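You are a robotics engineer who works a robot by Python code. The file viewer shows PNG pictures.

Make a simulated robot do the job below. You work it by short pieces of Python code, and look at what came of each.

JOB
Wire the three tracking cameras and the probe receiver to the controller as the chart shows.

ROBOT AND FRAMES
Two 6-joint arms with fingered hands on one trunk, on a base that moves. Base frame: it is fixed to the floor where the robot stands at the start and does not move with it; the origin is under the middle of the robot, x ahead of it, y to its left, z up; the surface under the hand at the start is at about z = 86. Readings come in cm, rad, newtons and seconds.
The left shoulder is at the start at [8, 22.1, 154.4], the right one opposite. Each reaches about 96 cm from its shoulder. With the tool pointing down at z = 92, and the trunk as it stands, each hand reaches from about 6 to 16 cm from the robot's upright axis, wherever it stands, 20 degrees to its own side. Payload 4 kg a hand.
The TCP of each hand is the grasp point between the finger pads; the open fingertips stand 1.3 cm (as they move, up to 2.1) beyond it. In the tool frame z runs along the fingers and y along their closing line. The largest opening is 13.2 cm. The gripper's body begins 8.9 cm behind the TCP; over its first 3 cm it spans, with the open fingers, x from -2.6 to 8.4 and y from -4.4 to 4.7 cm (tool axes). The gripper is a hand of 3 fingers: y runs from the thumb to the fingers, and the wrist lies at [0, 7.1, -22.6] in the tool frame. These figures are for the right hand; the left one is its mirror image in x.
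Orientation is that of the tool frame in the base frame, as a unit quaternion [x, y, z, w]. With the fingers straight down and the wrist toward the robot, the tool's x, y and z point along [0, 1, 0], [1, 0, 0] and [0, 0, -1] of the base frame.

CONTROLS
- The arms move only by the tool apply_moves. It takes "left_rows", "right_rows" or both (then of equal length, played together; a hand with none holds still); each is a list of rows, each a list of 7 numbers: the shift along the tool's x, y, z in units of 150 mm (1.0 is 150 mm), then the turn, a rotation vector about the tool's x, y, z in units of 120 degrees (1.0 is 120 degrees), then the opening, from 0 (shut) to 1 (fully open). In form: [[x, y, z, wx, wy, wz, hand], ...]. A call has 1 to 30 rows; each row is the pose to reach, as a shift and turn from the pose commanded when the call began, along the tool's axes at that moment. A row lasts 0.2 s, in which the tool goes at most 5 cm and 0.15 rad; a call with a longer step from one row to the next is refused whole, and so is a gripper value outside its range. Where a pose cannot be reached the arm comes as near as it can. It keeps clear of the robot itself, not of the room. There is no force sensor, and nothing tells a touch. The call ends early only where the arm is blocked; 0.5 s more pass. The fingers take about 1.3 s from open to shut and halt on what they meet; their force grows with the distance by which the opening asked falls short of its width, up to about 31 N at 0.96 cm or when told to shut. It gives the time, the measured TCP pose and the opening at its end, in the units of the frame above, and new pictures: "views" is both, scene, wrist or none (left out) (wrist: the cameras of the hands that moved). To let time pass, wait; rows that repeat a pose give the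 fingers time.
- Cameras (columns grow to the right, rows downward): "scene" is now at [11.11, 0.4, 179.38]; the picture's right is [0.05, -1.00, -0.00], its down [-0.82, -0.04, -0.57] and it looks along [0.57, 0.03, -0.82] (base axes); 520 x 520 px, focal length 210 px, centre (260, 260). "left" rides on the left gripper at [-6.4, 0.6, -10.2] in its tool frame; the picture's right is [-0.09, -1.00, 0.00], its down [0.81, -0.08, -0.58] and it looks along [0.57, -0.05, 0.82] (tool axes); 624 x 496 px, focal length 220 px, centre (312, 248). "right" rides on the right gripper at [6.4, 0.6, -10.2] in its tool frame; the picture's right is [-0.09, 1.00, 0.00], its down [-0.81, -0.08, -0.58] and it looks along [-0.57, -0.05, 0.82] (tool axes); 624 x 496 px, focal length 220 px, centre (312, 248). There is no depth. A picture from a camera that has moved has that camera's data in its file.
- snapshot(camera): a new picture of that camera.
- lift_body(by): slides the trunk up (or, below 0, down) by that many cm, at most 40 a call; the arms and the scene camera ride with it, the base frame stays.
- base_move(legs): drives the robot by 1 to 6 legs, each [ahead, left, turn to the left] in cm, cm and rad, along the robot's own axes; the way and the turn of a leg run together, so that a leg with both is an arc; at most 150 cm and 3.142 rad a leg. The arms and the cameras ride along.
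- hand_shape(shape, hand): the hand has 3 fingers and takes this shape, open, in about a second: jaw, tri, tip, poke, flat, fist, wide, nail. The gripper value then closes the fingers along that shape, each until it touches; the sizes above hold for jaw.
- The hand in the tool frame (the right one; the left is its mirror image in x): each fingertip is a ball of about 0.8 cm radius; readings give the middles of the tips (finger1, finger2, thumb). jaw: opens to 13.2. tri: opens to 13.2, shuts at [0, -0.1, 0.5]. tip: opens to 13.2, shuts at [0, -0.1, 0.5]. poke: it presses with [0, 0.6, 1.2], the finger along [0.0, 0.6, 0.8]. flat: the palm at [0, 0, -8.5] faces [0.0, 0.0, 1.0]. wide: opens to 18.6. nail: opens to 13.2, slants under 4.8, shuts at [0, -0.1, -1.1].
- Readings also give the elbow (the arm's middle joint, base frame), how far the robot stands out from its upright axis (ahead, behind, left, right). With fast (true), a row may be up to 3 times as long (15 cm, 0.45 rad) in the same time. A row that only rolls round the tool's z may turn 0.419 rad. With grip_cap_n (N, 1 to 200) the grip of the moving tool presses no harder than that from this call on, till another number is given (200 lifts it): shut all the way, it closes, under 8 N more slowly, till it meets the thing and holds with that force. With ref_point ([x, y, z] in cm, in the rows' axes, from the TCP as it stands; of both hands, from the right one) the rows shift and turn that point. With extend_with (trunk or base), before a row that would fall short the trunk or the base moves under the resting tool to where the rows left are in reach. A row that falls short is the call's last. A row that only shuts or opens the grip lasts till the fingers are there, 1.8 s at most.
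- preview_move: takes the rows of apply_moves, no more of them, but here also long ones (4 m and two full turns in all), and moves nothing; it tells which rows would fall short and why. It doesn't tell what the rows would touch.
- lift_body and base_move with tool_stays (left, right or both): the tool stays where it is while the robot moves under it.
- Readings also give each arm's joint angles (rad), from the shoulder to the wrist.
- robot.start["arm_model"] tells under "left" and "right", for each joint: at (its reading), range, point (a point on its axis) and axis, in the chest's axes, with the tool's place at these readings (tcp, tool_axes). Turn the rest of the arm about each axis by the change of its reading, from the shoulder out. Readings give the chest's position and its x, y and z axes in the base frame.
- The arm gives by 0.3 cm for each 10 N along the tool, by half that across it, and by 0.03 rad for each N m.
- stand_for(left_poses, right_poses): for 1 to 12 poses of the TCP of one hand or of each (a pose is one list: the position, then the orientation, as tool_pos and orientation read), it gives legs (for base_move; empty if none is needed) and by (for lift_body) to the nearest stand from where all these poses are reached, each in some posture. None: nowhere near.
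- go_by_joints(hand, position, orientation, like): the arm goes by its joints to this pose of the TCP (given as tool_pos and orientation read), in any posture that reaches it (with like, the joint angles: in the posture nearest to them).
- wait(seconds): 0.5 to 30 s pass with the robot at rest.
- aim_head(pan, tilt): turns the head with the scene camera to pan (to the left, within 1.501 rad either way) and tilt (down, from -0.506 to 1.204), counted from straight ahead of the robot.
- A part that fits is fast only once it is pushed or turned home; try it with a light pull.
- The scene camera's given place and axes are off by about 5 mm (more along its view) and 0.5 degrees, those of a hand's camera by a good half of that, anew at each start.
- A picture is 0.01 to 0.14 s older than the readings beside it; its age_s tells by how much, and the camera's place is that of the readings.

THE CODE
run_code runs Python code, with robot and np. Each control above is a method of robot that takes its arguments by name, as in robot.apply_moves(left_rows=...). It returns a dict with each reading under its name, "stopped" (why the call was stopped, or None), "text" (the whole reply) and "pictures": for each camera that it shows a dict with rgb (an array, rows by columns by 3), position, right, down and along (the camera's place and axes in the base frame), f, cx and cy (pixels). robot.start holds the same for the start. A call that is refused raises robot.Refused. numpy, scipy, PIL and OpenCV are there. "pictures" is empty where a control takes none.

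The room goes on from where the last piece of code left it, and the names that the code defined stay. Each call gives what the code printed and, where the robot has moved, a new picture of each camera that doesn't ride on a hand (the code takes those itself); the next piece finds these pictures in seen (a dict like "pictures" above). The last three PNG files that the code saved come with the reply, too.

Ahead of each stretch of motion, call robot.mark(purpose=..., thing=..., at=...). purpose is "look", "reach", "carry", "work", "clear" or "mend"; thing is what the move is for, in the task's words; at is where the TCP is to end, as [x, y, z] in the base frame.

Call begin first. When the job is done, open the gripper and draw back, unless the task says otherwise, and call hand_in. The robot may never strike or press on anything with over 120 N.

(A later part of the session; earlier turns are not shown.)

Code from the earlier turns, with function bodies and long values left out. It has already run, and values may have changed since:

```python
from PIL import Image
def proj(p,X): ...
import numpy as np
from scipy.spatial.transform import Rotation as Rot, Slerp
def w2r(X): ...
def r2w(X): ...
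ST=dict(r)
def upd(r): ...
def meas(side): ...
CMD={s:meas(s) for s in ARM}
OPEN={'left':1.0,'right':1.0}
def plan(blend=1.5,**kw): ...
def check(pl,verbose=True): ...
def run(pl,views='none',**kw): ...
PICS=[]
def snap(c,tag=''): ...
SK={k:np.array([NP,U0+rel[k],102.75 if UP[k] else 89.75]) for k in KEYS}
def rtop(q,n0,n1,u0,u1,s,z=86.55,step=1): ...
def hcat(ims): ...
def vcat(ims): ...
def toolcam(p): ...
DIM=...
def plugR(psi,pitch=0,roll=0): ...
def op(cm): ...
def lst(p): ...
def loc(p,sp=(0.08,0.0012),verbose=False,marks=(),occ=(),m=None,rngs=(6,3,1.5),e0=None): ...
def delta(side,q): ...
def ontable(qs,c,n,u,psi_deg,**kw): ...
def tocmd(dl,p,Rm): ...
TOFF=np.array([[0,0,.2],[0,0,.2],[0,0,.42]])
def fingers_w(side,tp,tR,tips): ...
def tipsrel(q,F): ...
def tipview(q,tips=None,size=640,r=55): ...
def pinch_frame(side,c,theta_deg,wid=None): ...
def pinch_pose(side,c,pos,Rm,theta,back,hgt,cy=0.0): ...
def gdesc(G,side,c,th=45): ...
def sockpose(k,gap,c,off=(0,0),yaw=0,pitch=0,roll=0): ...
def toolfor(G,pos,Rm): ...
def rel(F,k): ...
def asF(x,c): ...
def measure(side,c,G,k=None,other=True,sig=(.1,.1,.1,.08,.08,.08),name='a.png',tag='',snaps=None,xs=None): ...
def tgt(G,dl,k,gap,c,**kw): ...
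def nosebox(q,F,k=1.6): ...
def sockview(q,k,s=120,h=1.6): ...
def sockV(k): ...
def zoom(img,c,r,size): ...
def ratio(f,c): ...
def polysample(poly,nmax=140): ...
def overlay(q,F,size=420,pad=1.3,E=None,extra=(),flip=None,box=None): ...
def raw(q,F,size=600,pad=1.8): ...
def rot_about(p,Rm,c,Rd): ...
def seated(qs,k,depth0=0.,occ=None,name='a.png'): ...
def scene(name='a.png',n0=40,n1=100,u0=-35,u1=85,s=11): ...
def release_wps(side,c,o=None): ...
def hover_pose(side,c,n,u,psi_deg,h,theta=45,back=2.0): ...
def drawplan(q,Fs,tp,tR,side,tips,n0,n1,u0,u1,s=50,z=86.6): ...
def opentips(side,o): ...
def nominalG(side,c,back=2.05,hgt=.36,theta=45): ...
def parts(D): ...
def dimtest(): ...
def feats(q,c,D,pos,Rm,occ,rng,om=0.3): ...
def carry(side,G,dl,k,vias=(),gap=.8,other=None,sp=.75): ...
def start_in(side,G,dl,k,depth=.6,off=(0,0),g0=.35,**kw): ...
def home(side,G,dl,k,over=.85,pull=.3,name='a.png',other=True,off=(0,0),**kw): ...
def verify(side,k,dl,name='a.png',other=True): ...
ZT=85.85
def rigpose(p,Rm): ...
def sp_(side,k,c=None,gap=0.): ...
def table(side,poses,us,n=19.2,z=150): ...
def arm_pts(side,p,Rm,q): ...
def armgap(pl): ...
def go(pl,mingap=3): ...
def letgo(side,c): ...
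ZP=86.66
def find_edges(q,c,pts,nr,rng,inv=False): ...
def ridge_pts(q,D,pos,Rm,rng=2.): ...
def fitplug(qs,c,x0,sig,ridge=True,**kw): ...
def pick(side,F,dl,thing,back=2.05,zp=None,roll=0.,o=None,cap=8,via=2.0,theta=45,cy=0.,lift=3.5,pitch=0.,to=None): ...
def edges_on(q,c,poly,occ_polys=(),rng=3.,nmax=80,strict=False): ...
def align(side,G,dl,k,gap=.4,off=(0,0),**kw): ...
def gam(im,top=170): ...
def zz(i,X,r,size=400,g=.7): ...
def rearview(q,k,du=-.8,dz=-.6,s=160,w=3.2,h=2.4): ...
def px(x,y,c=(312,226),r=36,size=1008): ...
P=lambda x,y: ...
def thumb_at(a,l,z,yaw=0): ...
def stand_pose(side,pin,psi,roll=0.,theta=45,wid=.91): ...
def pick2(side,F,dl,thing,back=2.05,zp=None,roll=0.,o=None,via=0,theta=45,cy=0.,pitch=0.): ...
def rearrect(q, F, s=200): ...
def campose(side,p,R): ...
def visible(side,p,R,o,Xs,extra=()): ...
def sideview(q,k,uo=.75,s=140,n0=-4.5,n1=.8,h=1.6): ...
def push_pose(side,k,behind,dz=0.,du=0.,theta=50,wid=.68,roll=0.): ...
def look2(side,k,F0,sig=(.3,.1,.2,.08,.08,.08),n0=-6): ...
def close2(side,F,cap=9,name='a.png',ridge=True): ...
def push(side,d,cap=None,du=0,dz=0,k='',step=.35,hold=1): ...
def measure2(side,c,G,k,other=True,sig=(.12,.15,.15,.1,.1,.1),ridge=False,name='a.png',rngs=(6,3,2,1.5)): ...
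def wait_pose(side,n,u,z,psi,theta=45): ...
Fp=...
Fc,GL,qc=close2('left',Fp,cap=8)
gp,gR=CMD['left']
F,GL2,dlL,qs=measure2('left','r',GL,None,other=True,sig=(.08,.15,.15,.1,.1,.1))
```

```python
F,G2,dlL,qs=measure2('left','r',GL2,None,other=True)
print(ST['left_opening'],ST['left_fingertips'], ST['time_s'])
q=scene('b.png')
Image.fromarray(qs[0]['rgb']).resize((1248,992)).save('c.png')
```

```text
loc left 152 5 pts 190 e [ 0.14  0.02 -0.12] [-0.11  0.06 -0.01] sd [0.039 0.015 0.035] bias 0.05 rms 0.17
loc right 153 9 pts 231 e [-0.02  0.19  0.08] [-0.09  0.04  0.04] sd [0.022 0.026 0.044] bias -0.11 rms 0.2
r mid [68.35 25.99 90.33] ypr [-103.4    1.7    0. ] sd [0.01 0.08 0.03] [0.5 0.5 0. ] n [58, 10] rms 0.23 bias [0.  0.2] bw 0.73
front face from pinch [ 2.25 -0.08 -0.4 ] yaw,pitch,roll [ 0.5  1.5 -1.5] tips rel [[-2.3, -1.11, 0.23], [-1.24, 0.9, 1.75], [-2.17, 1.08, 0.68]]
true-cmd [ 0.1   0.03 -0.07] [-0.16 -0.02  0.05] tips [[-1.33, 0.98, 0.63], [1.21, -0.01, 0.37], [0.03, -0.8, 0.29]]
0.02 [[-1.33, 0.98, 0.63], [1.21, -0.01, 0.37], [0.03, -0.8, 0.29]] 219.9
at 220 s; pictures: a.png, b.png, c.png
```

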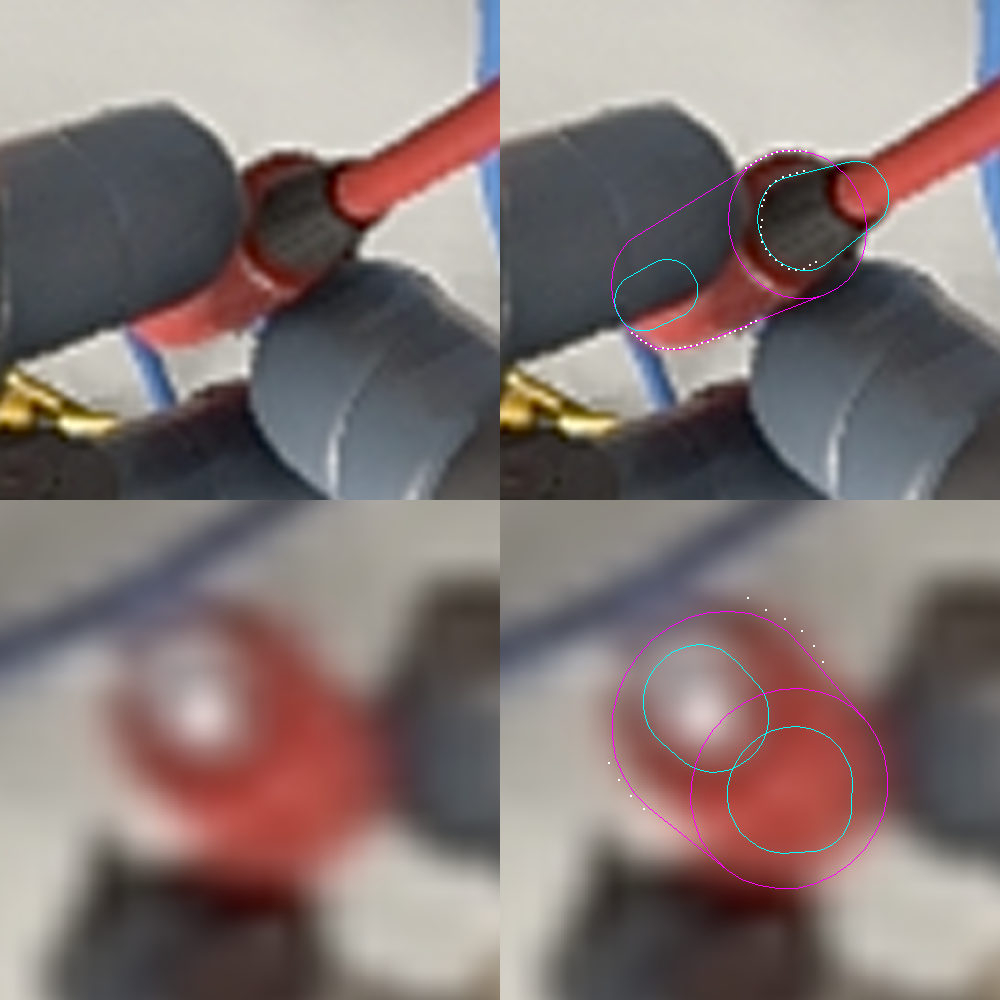

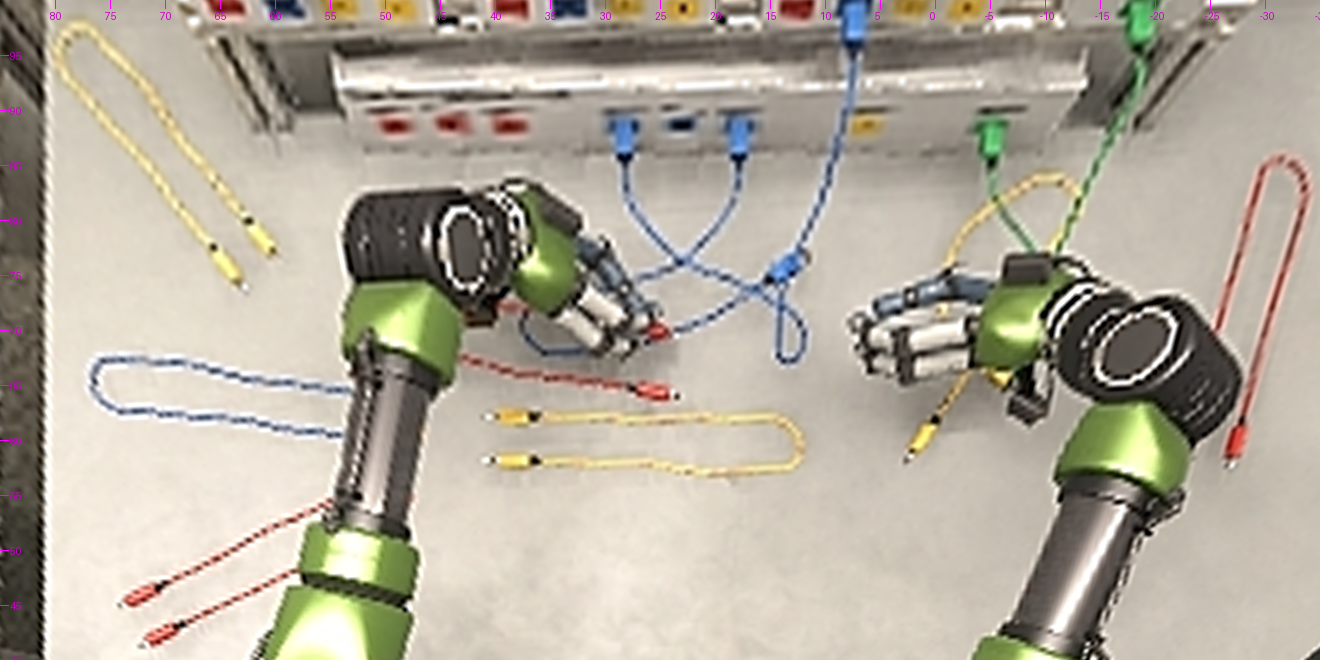

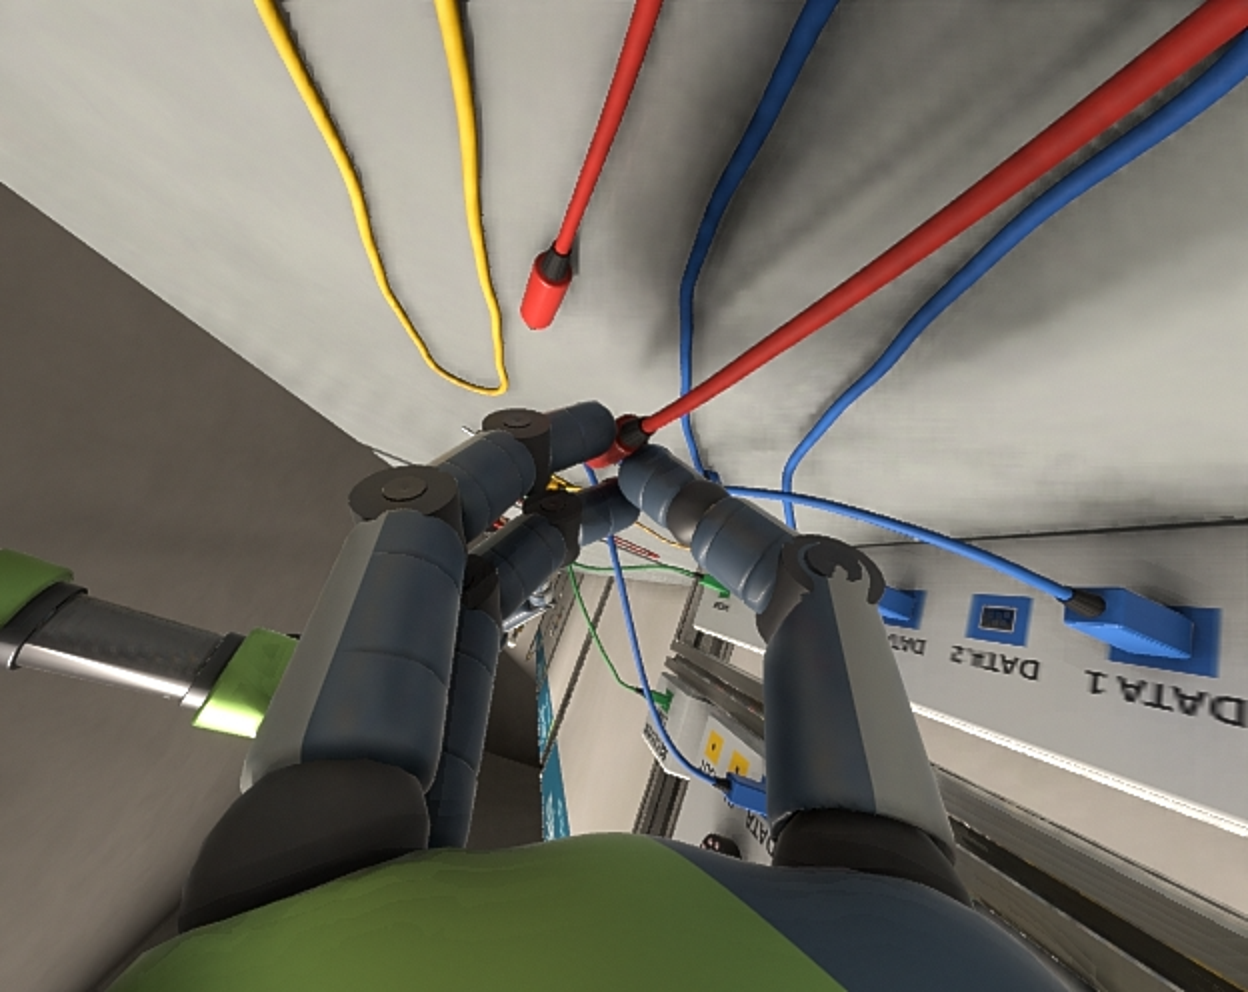

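```python
for p in PICS[143:]:
    print(p['i'],p['cam'],p['tag'],p['st']['time_s'],p['st']['left_opening'],p['st']['left_fingertips'])
upd(robot.wait(seconds=1.0)); print(ST['time_s'],ST['left_opening'],ST['left_fingertips'])
F,G2,dlL,qs=measure2('left','r',GL2,None,other=True)
```

```text
143 right  210.6 1.73 [[-1.13, 1.64, 0.71], [1.13, 1.68, 0.5], [-0.01, -1.75, 0.4]]
144 left  210.6 1.73 [[-1.13, 1.64, 0.71], [1.13, 1.68, 0.5], [-0.01, -1.75, 0.4]]
145 scene  210.6 1.73 [[-1.13, 1.64, 0.71], [1.13, 1.68, 0.5], [-0.01, -1.75, 0.4]]
146 left hover 210.6 1.73 [[-1.13, 1.64, 0.71], [1.13, 1.68, 0.5], [-0.01, -1.75, 0.4]]
147 left pre 216.5 1.71 [[-1.16, 1.55, 0.59], [1.13, 1.68, 0.5], [-0.04, -1.67, 0.35]]
148 right wait 216.5 1.71 [[-1.16, 1.55, 0.59], [1.13, 1.68, 0.5], [-0.04, -1.67, 0.35]]
149 left closed 218.6 0.02 [[-1.2, 1.13, 0.66], [1.25, 0.14, 0.47], [-0.04, -1.02, 0.46]]
150 left  219.9 0.02 [[-1.33, 0.98, 0.63], [1.21, -0.01, 0.37], [0.03, -0.8, 0.29]]
151 right  219.9 0.02 [[-1.33, 0.98, 0.63], [1.21, -0.01, 0.37], [0.03, -0.8, 0.29]]
152 left  219.9 0.02 [[-1.33, 0.98, 0.63], [1.21, -0.01, 0.37], [0.03, -0.8, 0.29]]
153 right  219.9 0.02 [[-1.33, 0.98, 0.63], [1.21, -0.01, 0.37], [0.03, -0.8, 0.29]]
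154 scene  219.9 0.02 [[-1.33, 0.98, 0.63], [1.21, -0.01, 0.37], [0.03, -0.8, 0.29]]
220.9 0.02 [[-1.33, 0.98, 0.63], [1.21, -0.01, 0.37], [0.03, -0.8, 0.29]]
loc left 155 5 pts 190 e [ 0.14  0.02 -0.12] [-0.11  0.05 -0.01] sd [0.039 0.015 0.033] bias 0.03 rms 0.16
loc right 156 9 pts 231 e [-0.01  0.18  0.07] [-0.09  0.01  0.06] sd [0.023 0.027 0.038] bias -0.11 rms 0.19
r mid [68.36 25.99 90.33] ypr [-103.3    1.7    0. ] sd [0.01 0.08 0.03] [0.5 0.5 0. ] n [56, 11] rms 0.19 bias [0.   0.14] bw 0.73
front face from pinch [ 2.26 -0.08 -0.4 ] yaw,pitch,roll [ 0.6  1.5 -1.5] tips rel [[-2.31, -1.11, 0.23], [-1.24, 0.9, 1.75], [-2.17, 1.08, 0.68]]
true-cmd [ 0.11  0.03 -0.07] [-0.18 -0.    0.02] tips [[-1.33, 0.98, 0.63], [1.21, -0.01, 0.37], [0.03, -0.8, 0.29]]
at 221 s; pictures: scene, a.png
```

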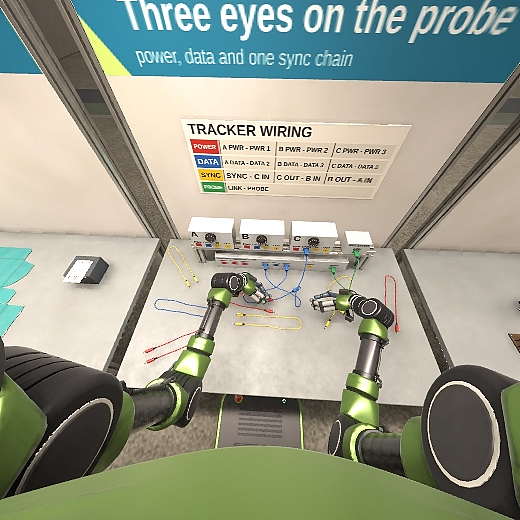

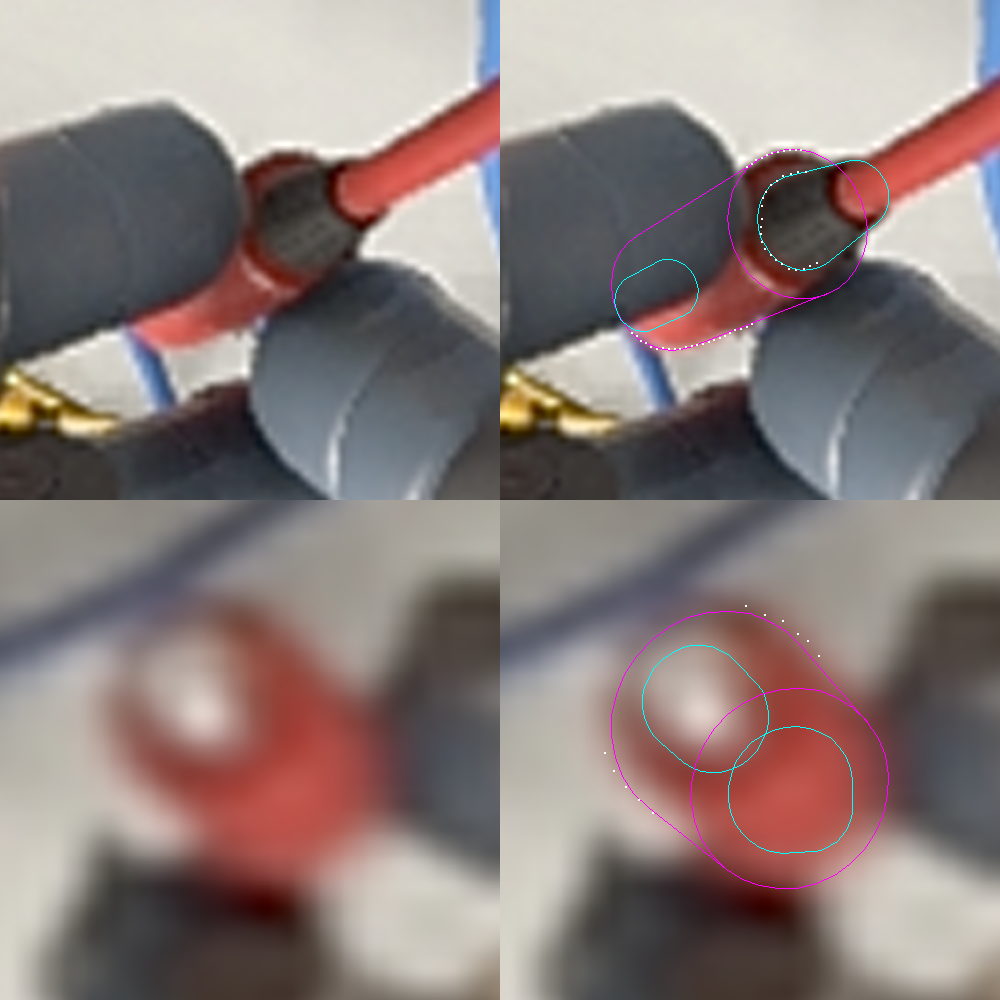

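```python
GL2=G2
def plugpose(G,dl,n,u,z,psi,pitch=0): return tocmd(dl,*toolfor(G,r2w([n,u,z]),plugR(np.radians(psi),np.radians(pitch))))
k='PWR 2'
w=[(*plugpose(GL2,dlL,75.5,31.5,92.3,-62),0.,.8),(*plugpose(GL2,dlL,80.5,40.5,91.,-12),0.,.8),(*tgt(GL2,dlL,k,2.6,'r'),0.,.6),(*tgt(GL2,dlL,k,.9,'r'),0.,.3)]
pl=plan(blend=1.2,left=w)
robot.mark(purpose='carry',thing='red power plug to PWR 2',at=lst(w[-1][0]))
r=go(pl)
if r: F,GL3,dlL,qs=measure2('left','r',GL2,k); scene('b.png')
```

```text
left rows 20 min margin [1.54 1.08 0.82 2.12 0.53 0.49] max step 0.14 end q [-0.31  0.16  0.    1.4  -0.75 -1.47 -0.49]
arm gap 16.4
left t 225.4 rig [81.96 43.62 91.2 ] err [-0.11  0.11 -0.02] rot [-0.04 -0.06  0.02] open 0.02
loc left 157 6 pts 178 e [ 0.06 -0.14 -0.  ] [0.01 0.24 0.11] sd [0.009 0.013 0.021] bias 0.24 rms 0.22
loc right 158 9 pts 229 e [-0.01  0.18  0.08] [-0.09  0.05  0.05] sd [0.023 0.027 0.051] bias -0.11 rms 0.21
r mid [83.   43.31 89.85] ypr [ 0.1 -0.   0.2] sd [0.12 0.15 0.15] [5.7 5.7 0. ] n [0, 0] rms 0 bias [-0.1  0. ] bw 0.72
tip-socket [-1.08  0.09  0.1 ] ypr [ 0.1 -0.   0.2]
front face from pinch [ 2.26 -0.08 -0.4 ] yaw,pitch,roll [ 0.6  1.5 -1.5] tips rel [[-2.65, -0.52, 0.45], [-1.19, 0.76, 1.82], [-2.15, 0.77, 0.78]]
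true-cmd [-0.07  0.11  0.03] [0.01 0.   0.14] tips [[-1.14, 0.39, 0.27], [1.22, 0.15, 0.35], [-0.04, -0.49, 0.22]]
at 225 s; pictures: scene, a.png, b.png
```

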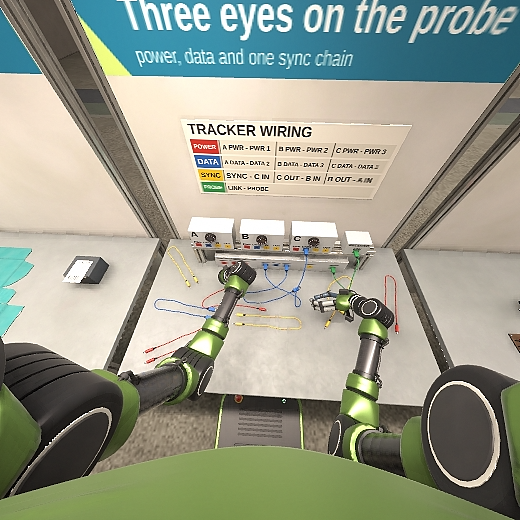

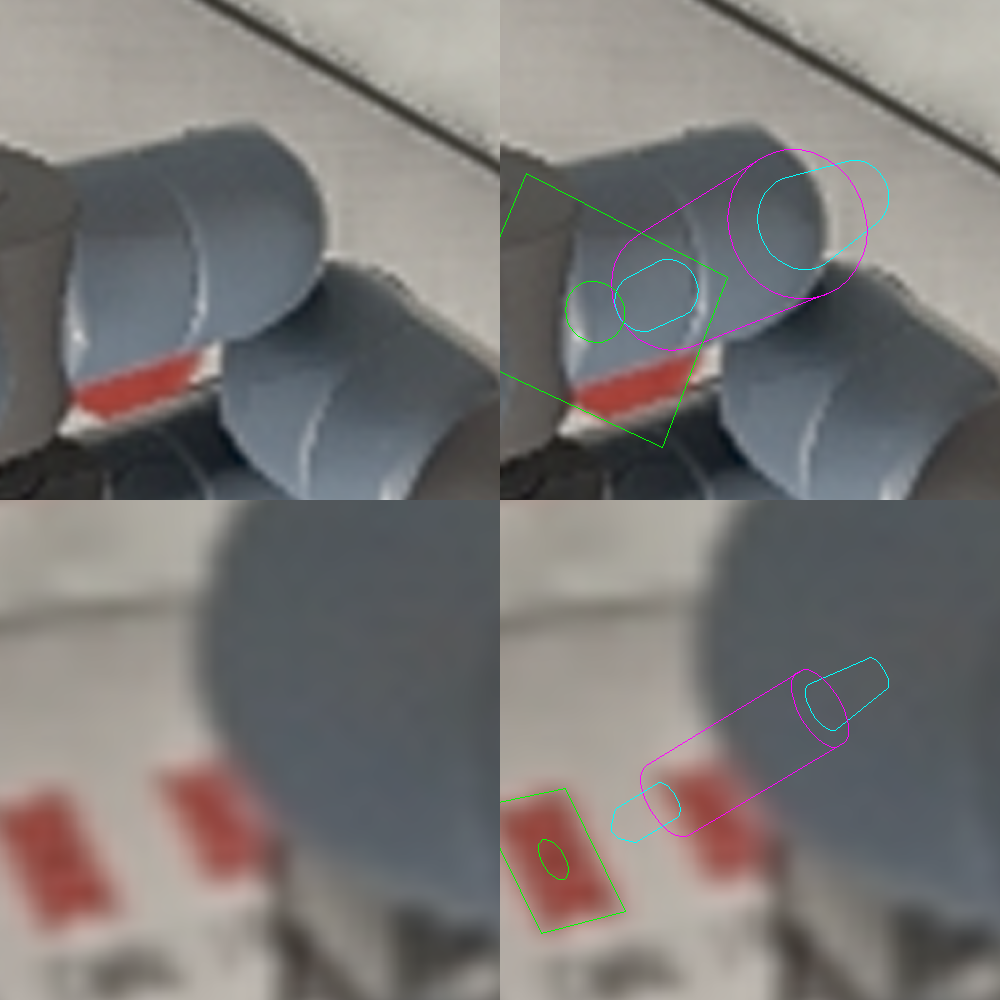

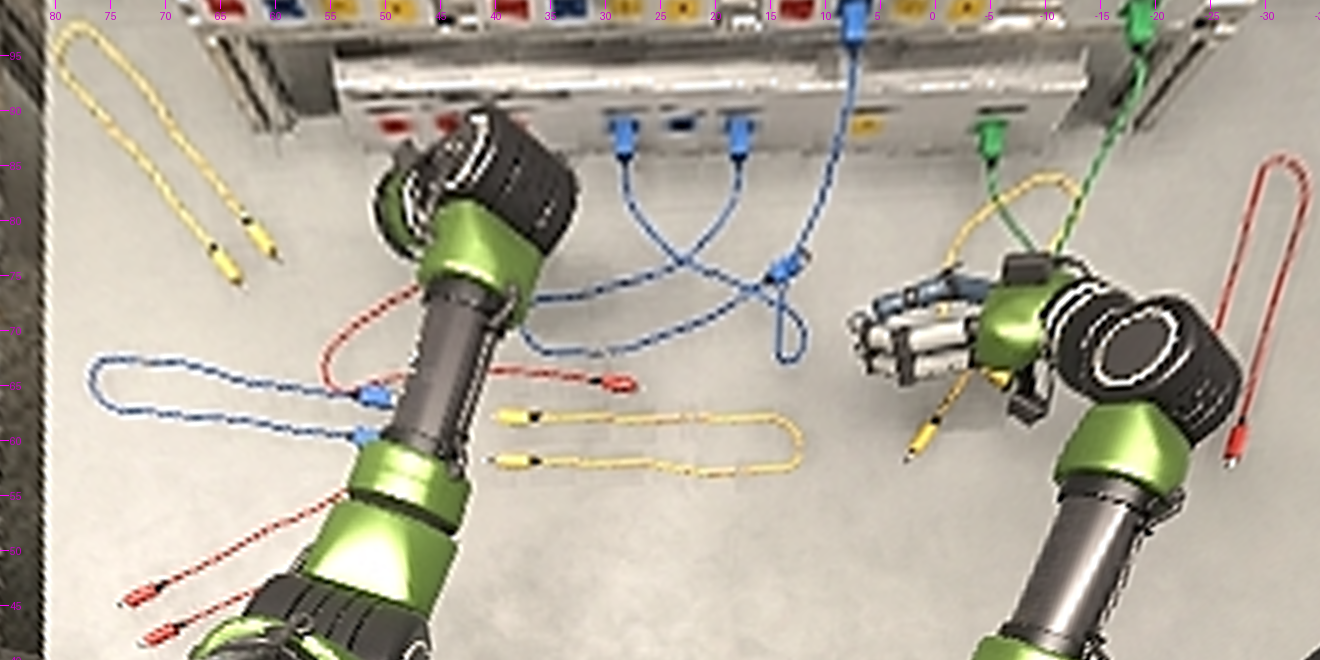

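```python
hcat([Image.fromarray(qs[0]['rgb']).resize((936,744)),Image.fromarray(qs[1]['rgb']).resize((936,744))]).save('a.png')
rtop(qs[0],62,88,28,58,35,z=86.4,step=2).save('b.png')
```

```text
at 225 s; pictures: a.png, b.png
```

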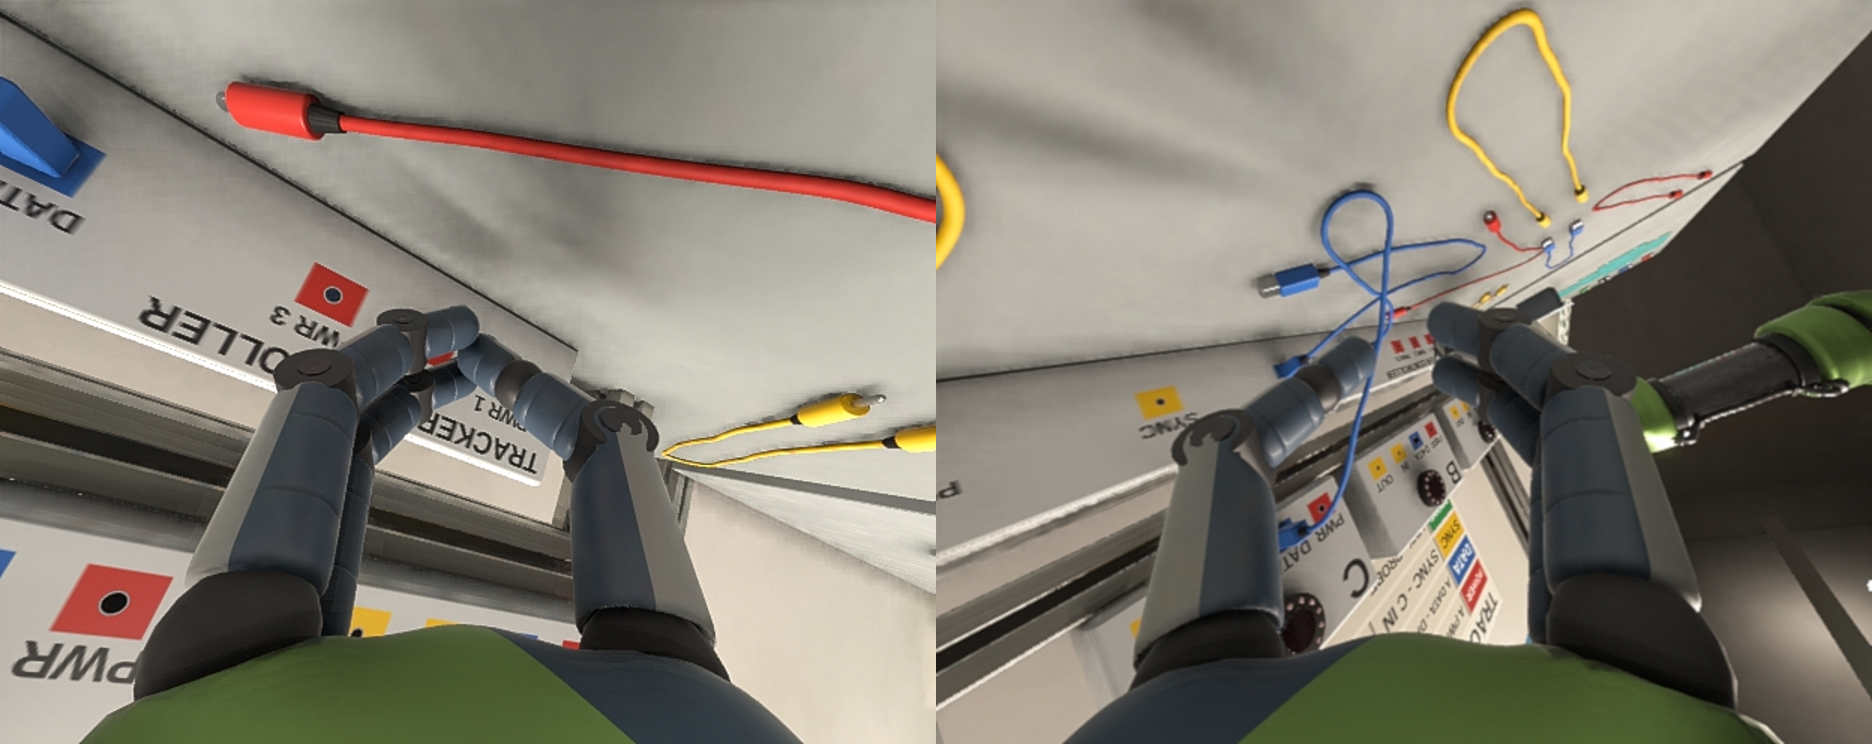

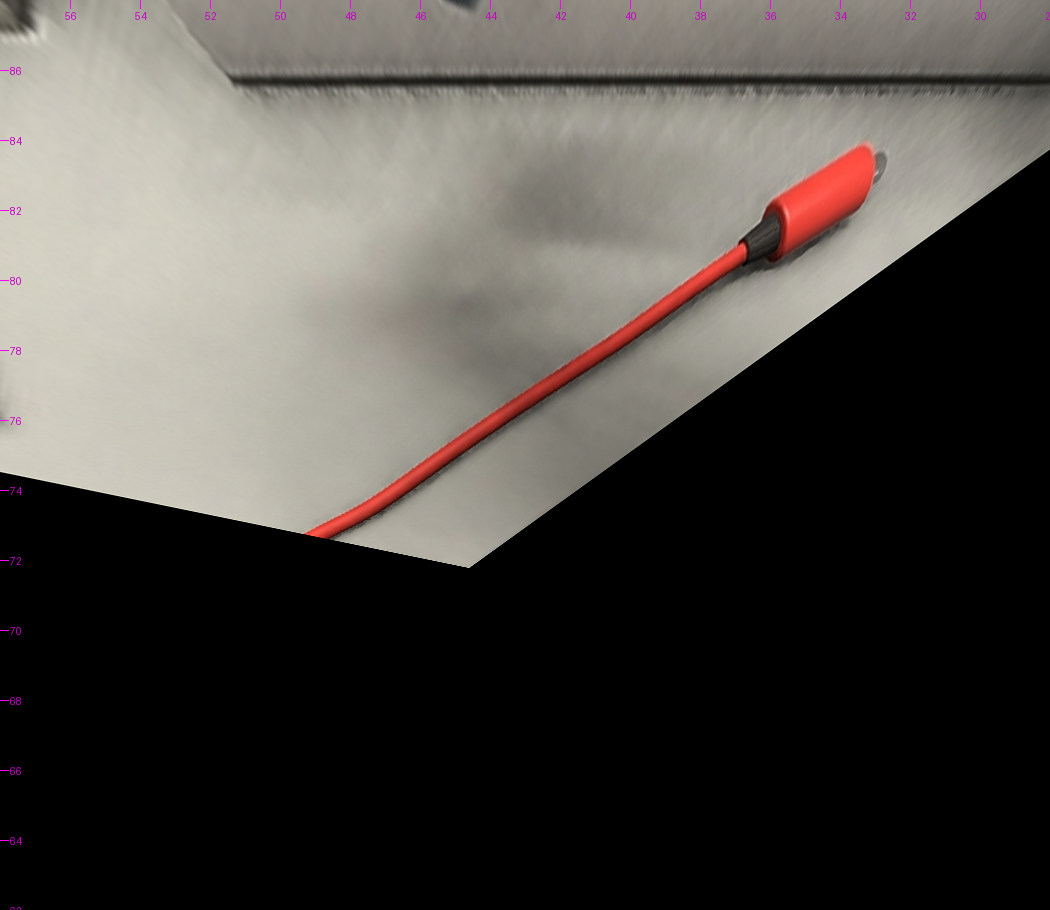

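```python
Fr=ontable([qs[0]],'r',82.2,34.5,-57)
def nframe(side,theta):
    # columns: plug's forward, left, up in the tool frame; pinch along the tool's y, camera behind
    sx=1 if side=='right' else -1; t=np.radians(theta)
    fw=np.array([-sx*np.sin(t),0,np.cos(t)]); up=np.array([-sx*np.cos(t),0,-np.sin(t)])
    return np.array([fw,np.cross(up,fw),up]).T
def npose(side,pin,psi,theta,mid=(0,-.05,.5),roll=0.):
    tR=plugR(np.radians(psi),0,np.radians(roll))@nframe(side,theta).T; return np.array(pin)-tR@np.array(mid),tR
p,R=npose('left',r2w([77,41,93.5]),-57,60)
pl=plan(blend=1.,left=[(CMD['left'][0]+r2w([-2,0,.5]),CMD['left'][1],op(1.),.7),(p,R,op(9),.9)])
print(check(pl),armgap(pl))
for th in (45,60,75):
    print(th); table('left',[npose('left',r2w([81,36,86.8]),-57,th),npose('left',r2w([65,30,86.8]),-100,th),npose('left',r2w([83,43.2,89.75]),0,th),npose('left',r2w([83,36.5,102.75]),0,th)],[27.2])
```

```text
r mid [82.08 34.74 86.42] ypr [-57.6  -0.1  -0. ] sd [0.02 0.01 0.01] [0.2 0.2 0.1] n [123] rms 0.15 bias [0.03 0.  ] bw 0.72
left rows 14 min margin [1.55 1.11 0.84 2.11 0.53 0.73] max step 0.19 end q [-0.07 -0.01  0.    1.72 -0.1  -0.87 -2.28]
True 23.0
45
left 19.2 27.2 150 ['0.77[0.1 -0.4 -2.2|1.4]', '0.11[0.9 -0.9 2.9|1.5]', '0.80[-1.0 -1.2 -0.7|1.4]', '0.48[-1.0 -1.5 -0.9|1.7]']
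60
left 19.2 27.2 150 ['0.94[-0.3 -0.7 -2.1|1.4]', '-0.14[0.5 -0.8 -3.1|1.6]', '0.63[-0.8 -1.4 -1.0|1.3]', '0.30[-0.8 -1.7 -1.2|1.6]']
75
left 19.2 27.2 150 ['0.96[-0.4 -0.9 -2.0|1.3]', '0.12[0.1 -0.9 -2.9|1.7]', '0.47[-0.7 -1.5 -1.2|1.2]', '0.14[-0.8 -1.9 -1.3|1.4]']
at 225 s; pictures: none, as the robot has not moved
```

```python
robot.mark(purpose='mend',thing='fallen red power plug',at=lst(p))
r=go(pl)
r=upd(robot.hand_shape(shape='nail',hand='left')); print(r['text']); OPEN['left']=1.
q=snap('left','nail open'); Image.fromarray(q['rgb']).resize((1248,992)).save('a.png')
```

```text
left rows 14 min margin [1.55 1.11 0.84 2.11 0.53 0.73] max step 0.19 end q [-0.07 -0.01  0.    1.72 -0.1  -0.87 -2.28]
arm gap 23.0
left t 228.7 rig [76.77 41.18 93.88] err [-0.06  0.   -0.05] rot [-0.    0.04 -0.01] open 9.12
time_s: 229.6
left_tool_pos: [84.56, 20.97, 93.88]
left_orientation: [0.785, -0.562, 0.211, 0.151]
left_opening: 13.17
left_shape: nail
left_fingertips: [[-1.24, 7.43, 0.58], [1.22, 7.31, 0.52], [-0.02, -7.56, 0.4]]
left_joint angles: [-0.07, -0.012, 0.0, 1.726, -0.106, -0.873, -2.267]
left_elbow: [41.41, 40.23, 112.86]
right_tool_pos: [66.09, -8.92, 96.1]
right_orientation: [-0.246, 0.852, 0.314, 0.338]
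right_opening: 2.0
right_shape: jaw
right_fingertips: [[1.23, 1.8, 0.48], [-1.21, 1.68, 0.5], [0.03, -1.92, 0.37]]
right_joint angles: [0.391, -0.202, 0.0, 1.859, 0.621, -1.084, -2.594]
right_elbow: [24.55, 0.57, 112.47]
trunk travel left (down, up): [-75.3, 8.7]
robot x, y, heading: [25.3, 21.62, -0.248]
stands out: [65.8, 29.0, 29.7, 40.0]
chest position: [25.36, 21.56, 150.23]
chest axes: [[0.9695, -0.245, -0.0016], [0.245, 0.9695, 0.0002], [0.0015, -0.0006, 1.0]]
head pan, tilt: [0.054, 0.958]
at 230 s; pictures: scene, a.png
```

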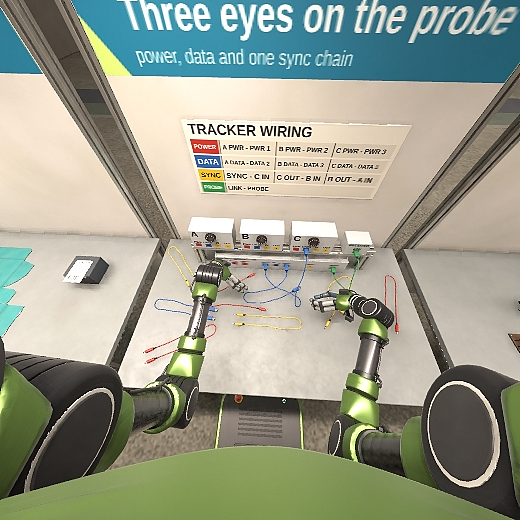

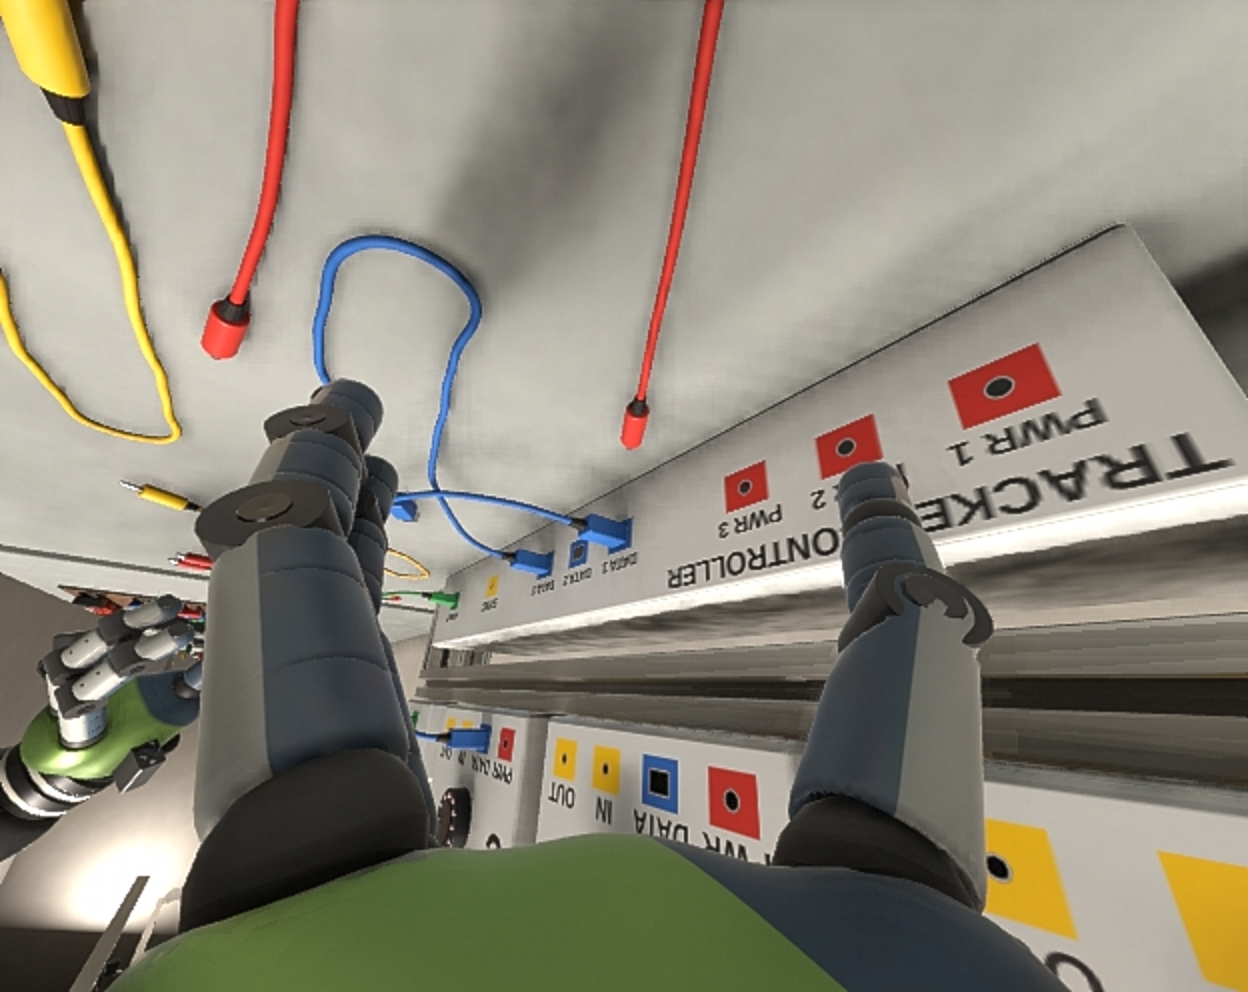

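```python
pin=Fr['pos']-Fr['R'][:,0]*2.05; pin[2]=ZT+4.
p1,R1=npose('left',pin,-57.6,60,mid=(0,-.05,-.8))
p0,R0=CMD['left']
pl=plan(blend=1.,left=[(p0+(p1-p0)*.15,R0,op(6),.9),(p1,R1,op(2.15),.6)])
robot.mark(purpose='mend',thing='fallen red power plug',at=lst(p1))
r=go(pl); print(ST['left_fingertips'],ST['left_opening'])
q=loc(snap('left','nail hover'),sp=(.15,.002),verbose=True); Image.fromarray(q['rgb']).resize((1248,992)).save('a.png')
zoom((255*(q['rgb']/255.)**.7).astype(np.uint8),np.array([312,240]),75,1000).save('b.png')
q2=snap('right'); uv=proj(q2,CMD['left'][0][None])[0]; print(uv); zoom((255*(q2['rgb']/255.)**.7).astype(np.uint8),uv,45,900).save('c.png')
```

```text
left rows 8 min margin [1.67 1.14 0.85 2.61 1.14 0.73] max step 0.1 end q [-0.2   0.15  0.    1.38 -0.26 -0.72 -2.06]
arm gap 25.2
left t 231.9 rig [81.71 35.25 89.42] err [-0.19  0.32  0.26] rot [ 0.08 -0.41  1.13] open 2.48
[[-1.12, 1.95, -1.05], [1.23, 2.1, -1.07], [0.04, -2.2, -1.18]] 2.48
loc left 161 5 pts 182 e [ 0.06  0.05 -0.06] [-0.11  0.68 -0.  ] sd [0.028 0.007 0.049] bias 0.25 rms 0.17
[314.512 217.63 ]
at 232 s; pictures: scene, a.png, b.png, c.png
```

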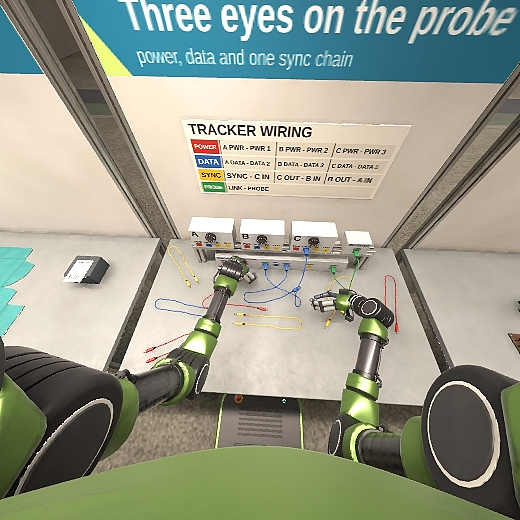

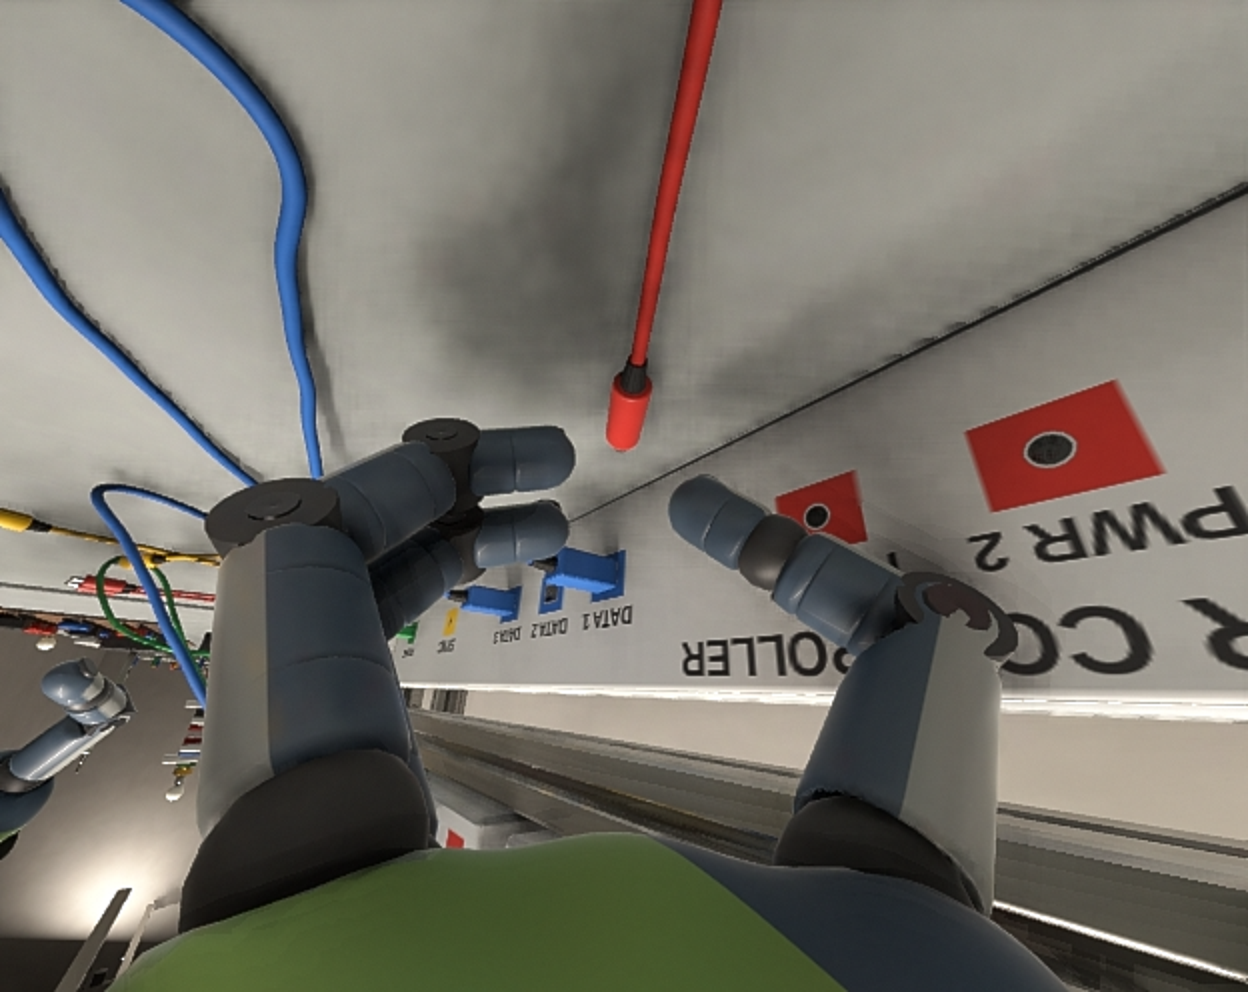

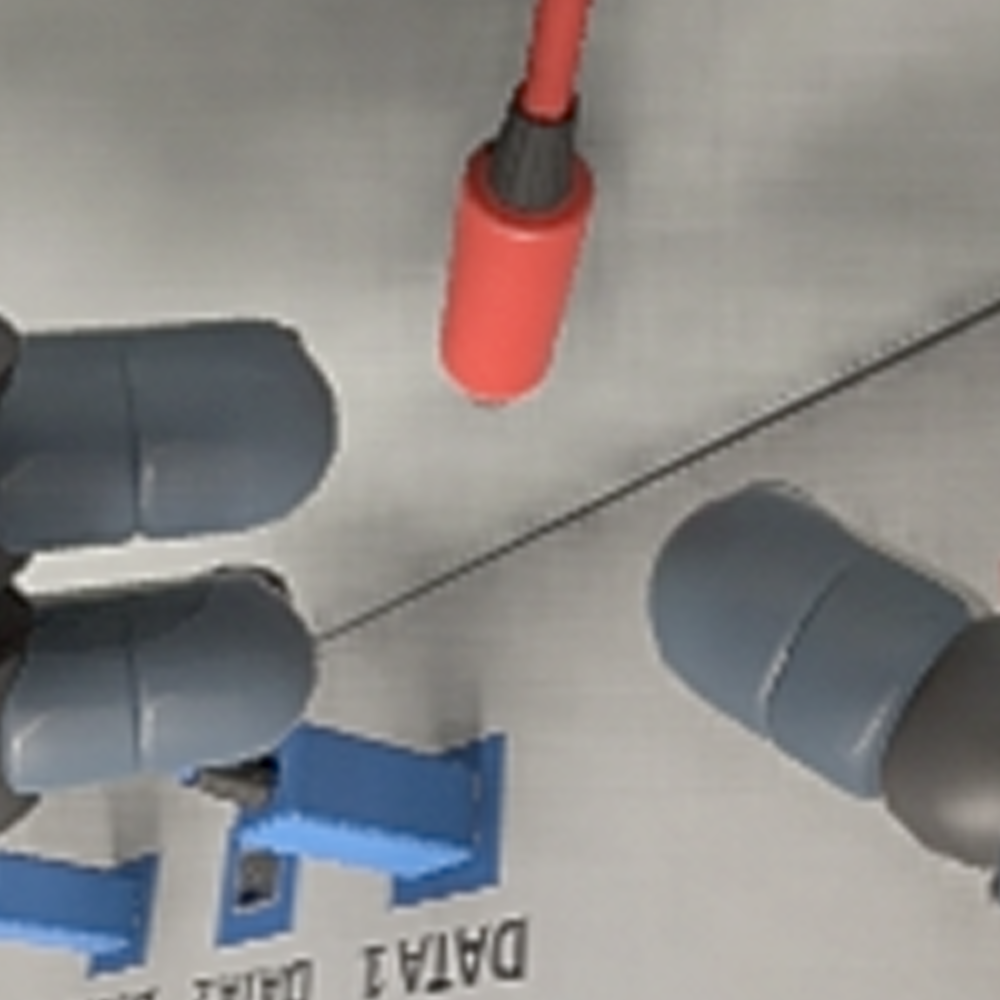

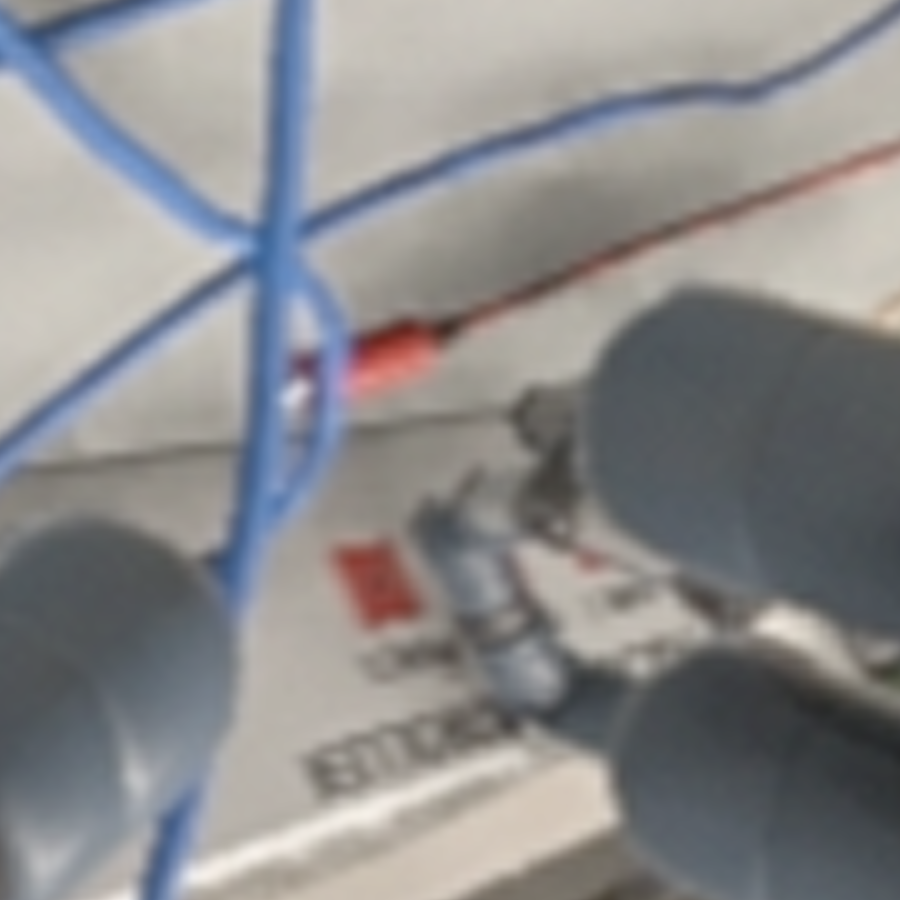

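```python
q=loc(snap('left','nail hover'),sp=(.15,.002),verbose=True); p,Rm=meas('left'); print(ST['time_s'],w2r(p-CMD['left'][0]).round(2),np.degrees(w2r(Rot.from_matrix(Rm@CMD['left'][1].T).as_rotvec())).round(2),ST['left_fingertips'],ST['left_opening'])
print('true-cmd',w2r(delta('left',q)[0]).round(2))
t=toolcam(q)
def onx(uv,x):
    d=t['along']+t['right']*(uv[0]-q['cx'])/q['f']+t['down']*(uv[1]-q['cy'])/q['f']; return (t['position']+d*(x-t['position'][0])/d[0]).round(2)
print('f1 tip',onx((270.5,229),-1.12),'f1 dip disc',onx((220,216.5),-2.0),'f1 pip disc',onx((137,255),-2.15),'thumb tip',onx((351,255),0.04),'thumb joint',onx((384,276),0),'thumb disc',onx((473,300),-1.05))
g=lambda p_:(255*(p_['rgb']/255.)**.6).astype(np.uint8)
vcat([hcat([zoom(g(PICS[160]),np.array([438,250]),28,600),zoom(g(PICS[160]),np.array([172,210]),28,600),zoom(g(PICS[160]),np.array([70,325]),40,600)]),hcat([zoom(g(q),np.array([268,245]),32,600),zoom(g(q),np.array([358,258]),32,600),zoom(g(q),np.array([42,350]),28,600)])]).save('a.png')
```

```text
loc left 163 5 pts 184 e [ 0.09  0.05 -0.02] [-0.12  0.87 -0.01] sd [0.031 0.008 0.054] bias 0.27 rms 0.14
231.9 [-0.19  0.32  0.26] [ 0.08 -0.41  1.13] [[-1.12, 1.95, -1.05], [1.23, 2.1, -1.07], [0.04, -2.2, -1.18]] 2.48
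true-cmd [-0.17  0.15  0.16]
f1 tip [-1.12  2.06 -0.71] f1 dip disc [-2.    4.16 -1.47] f1 pip disc [-2.15  5.63 -4.71] thumb tip [ 0.04 -2.25 -0.79] thumb joint [ 0.   -3.63 -2.35] thumb disc [-1.05 -6.17 -4.57]
at 232 s; pictures: a.png
```

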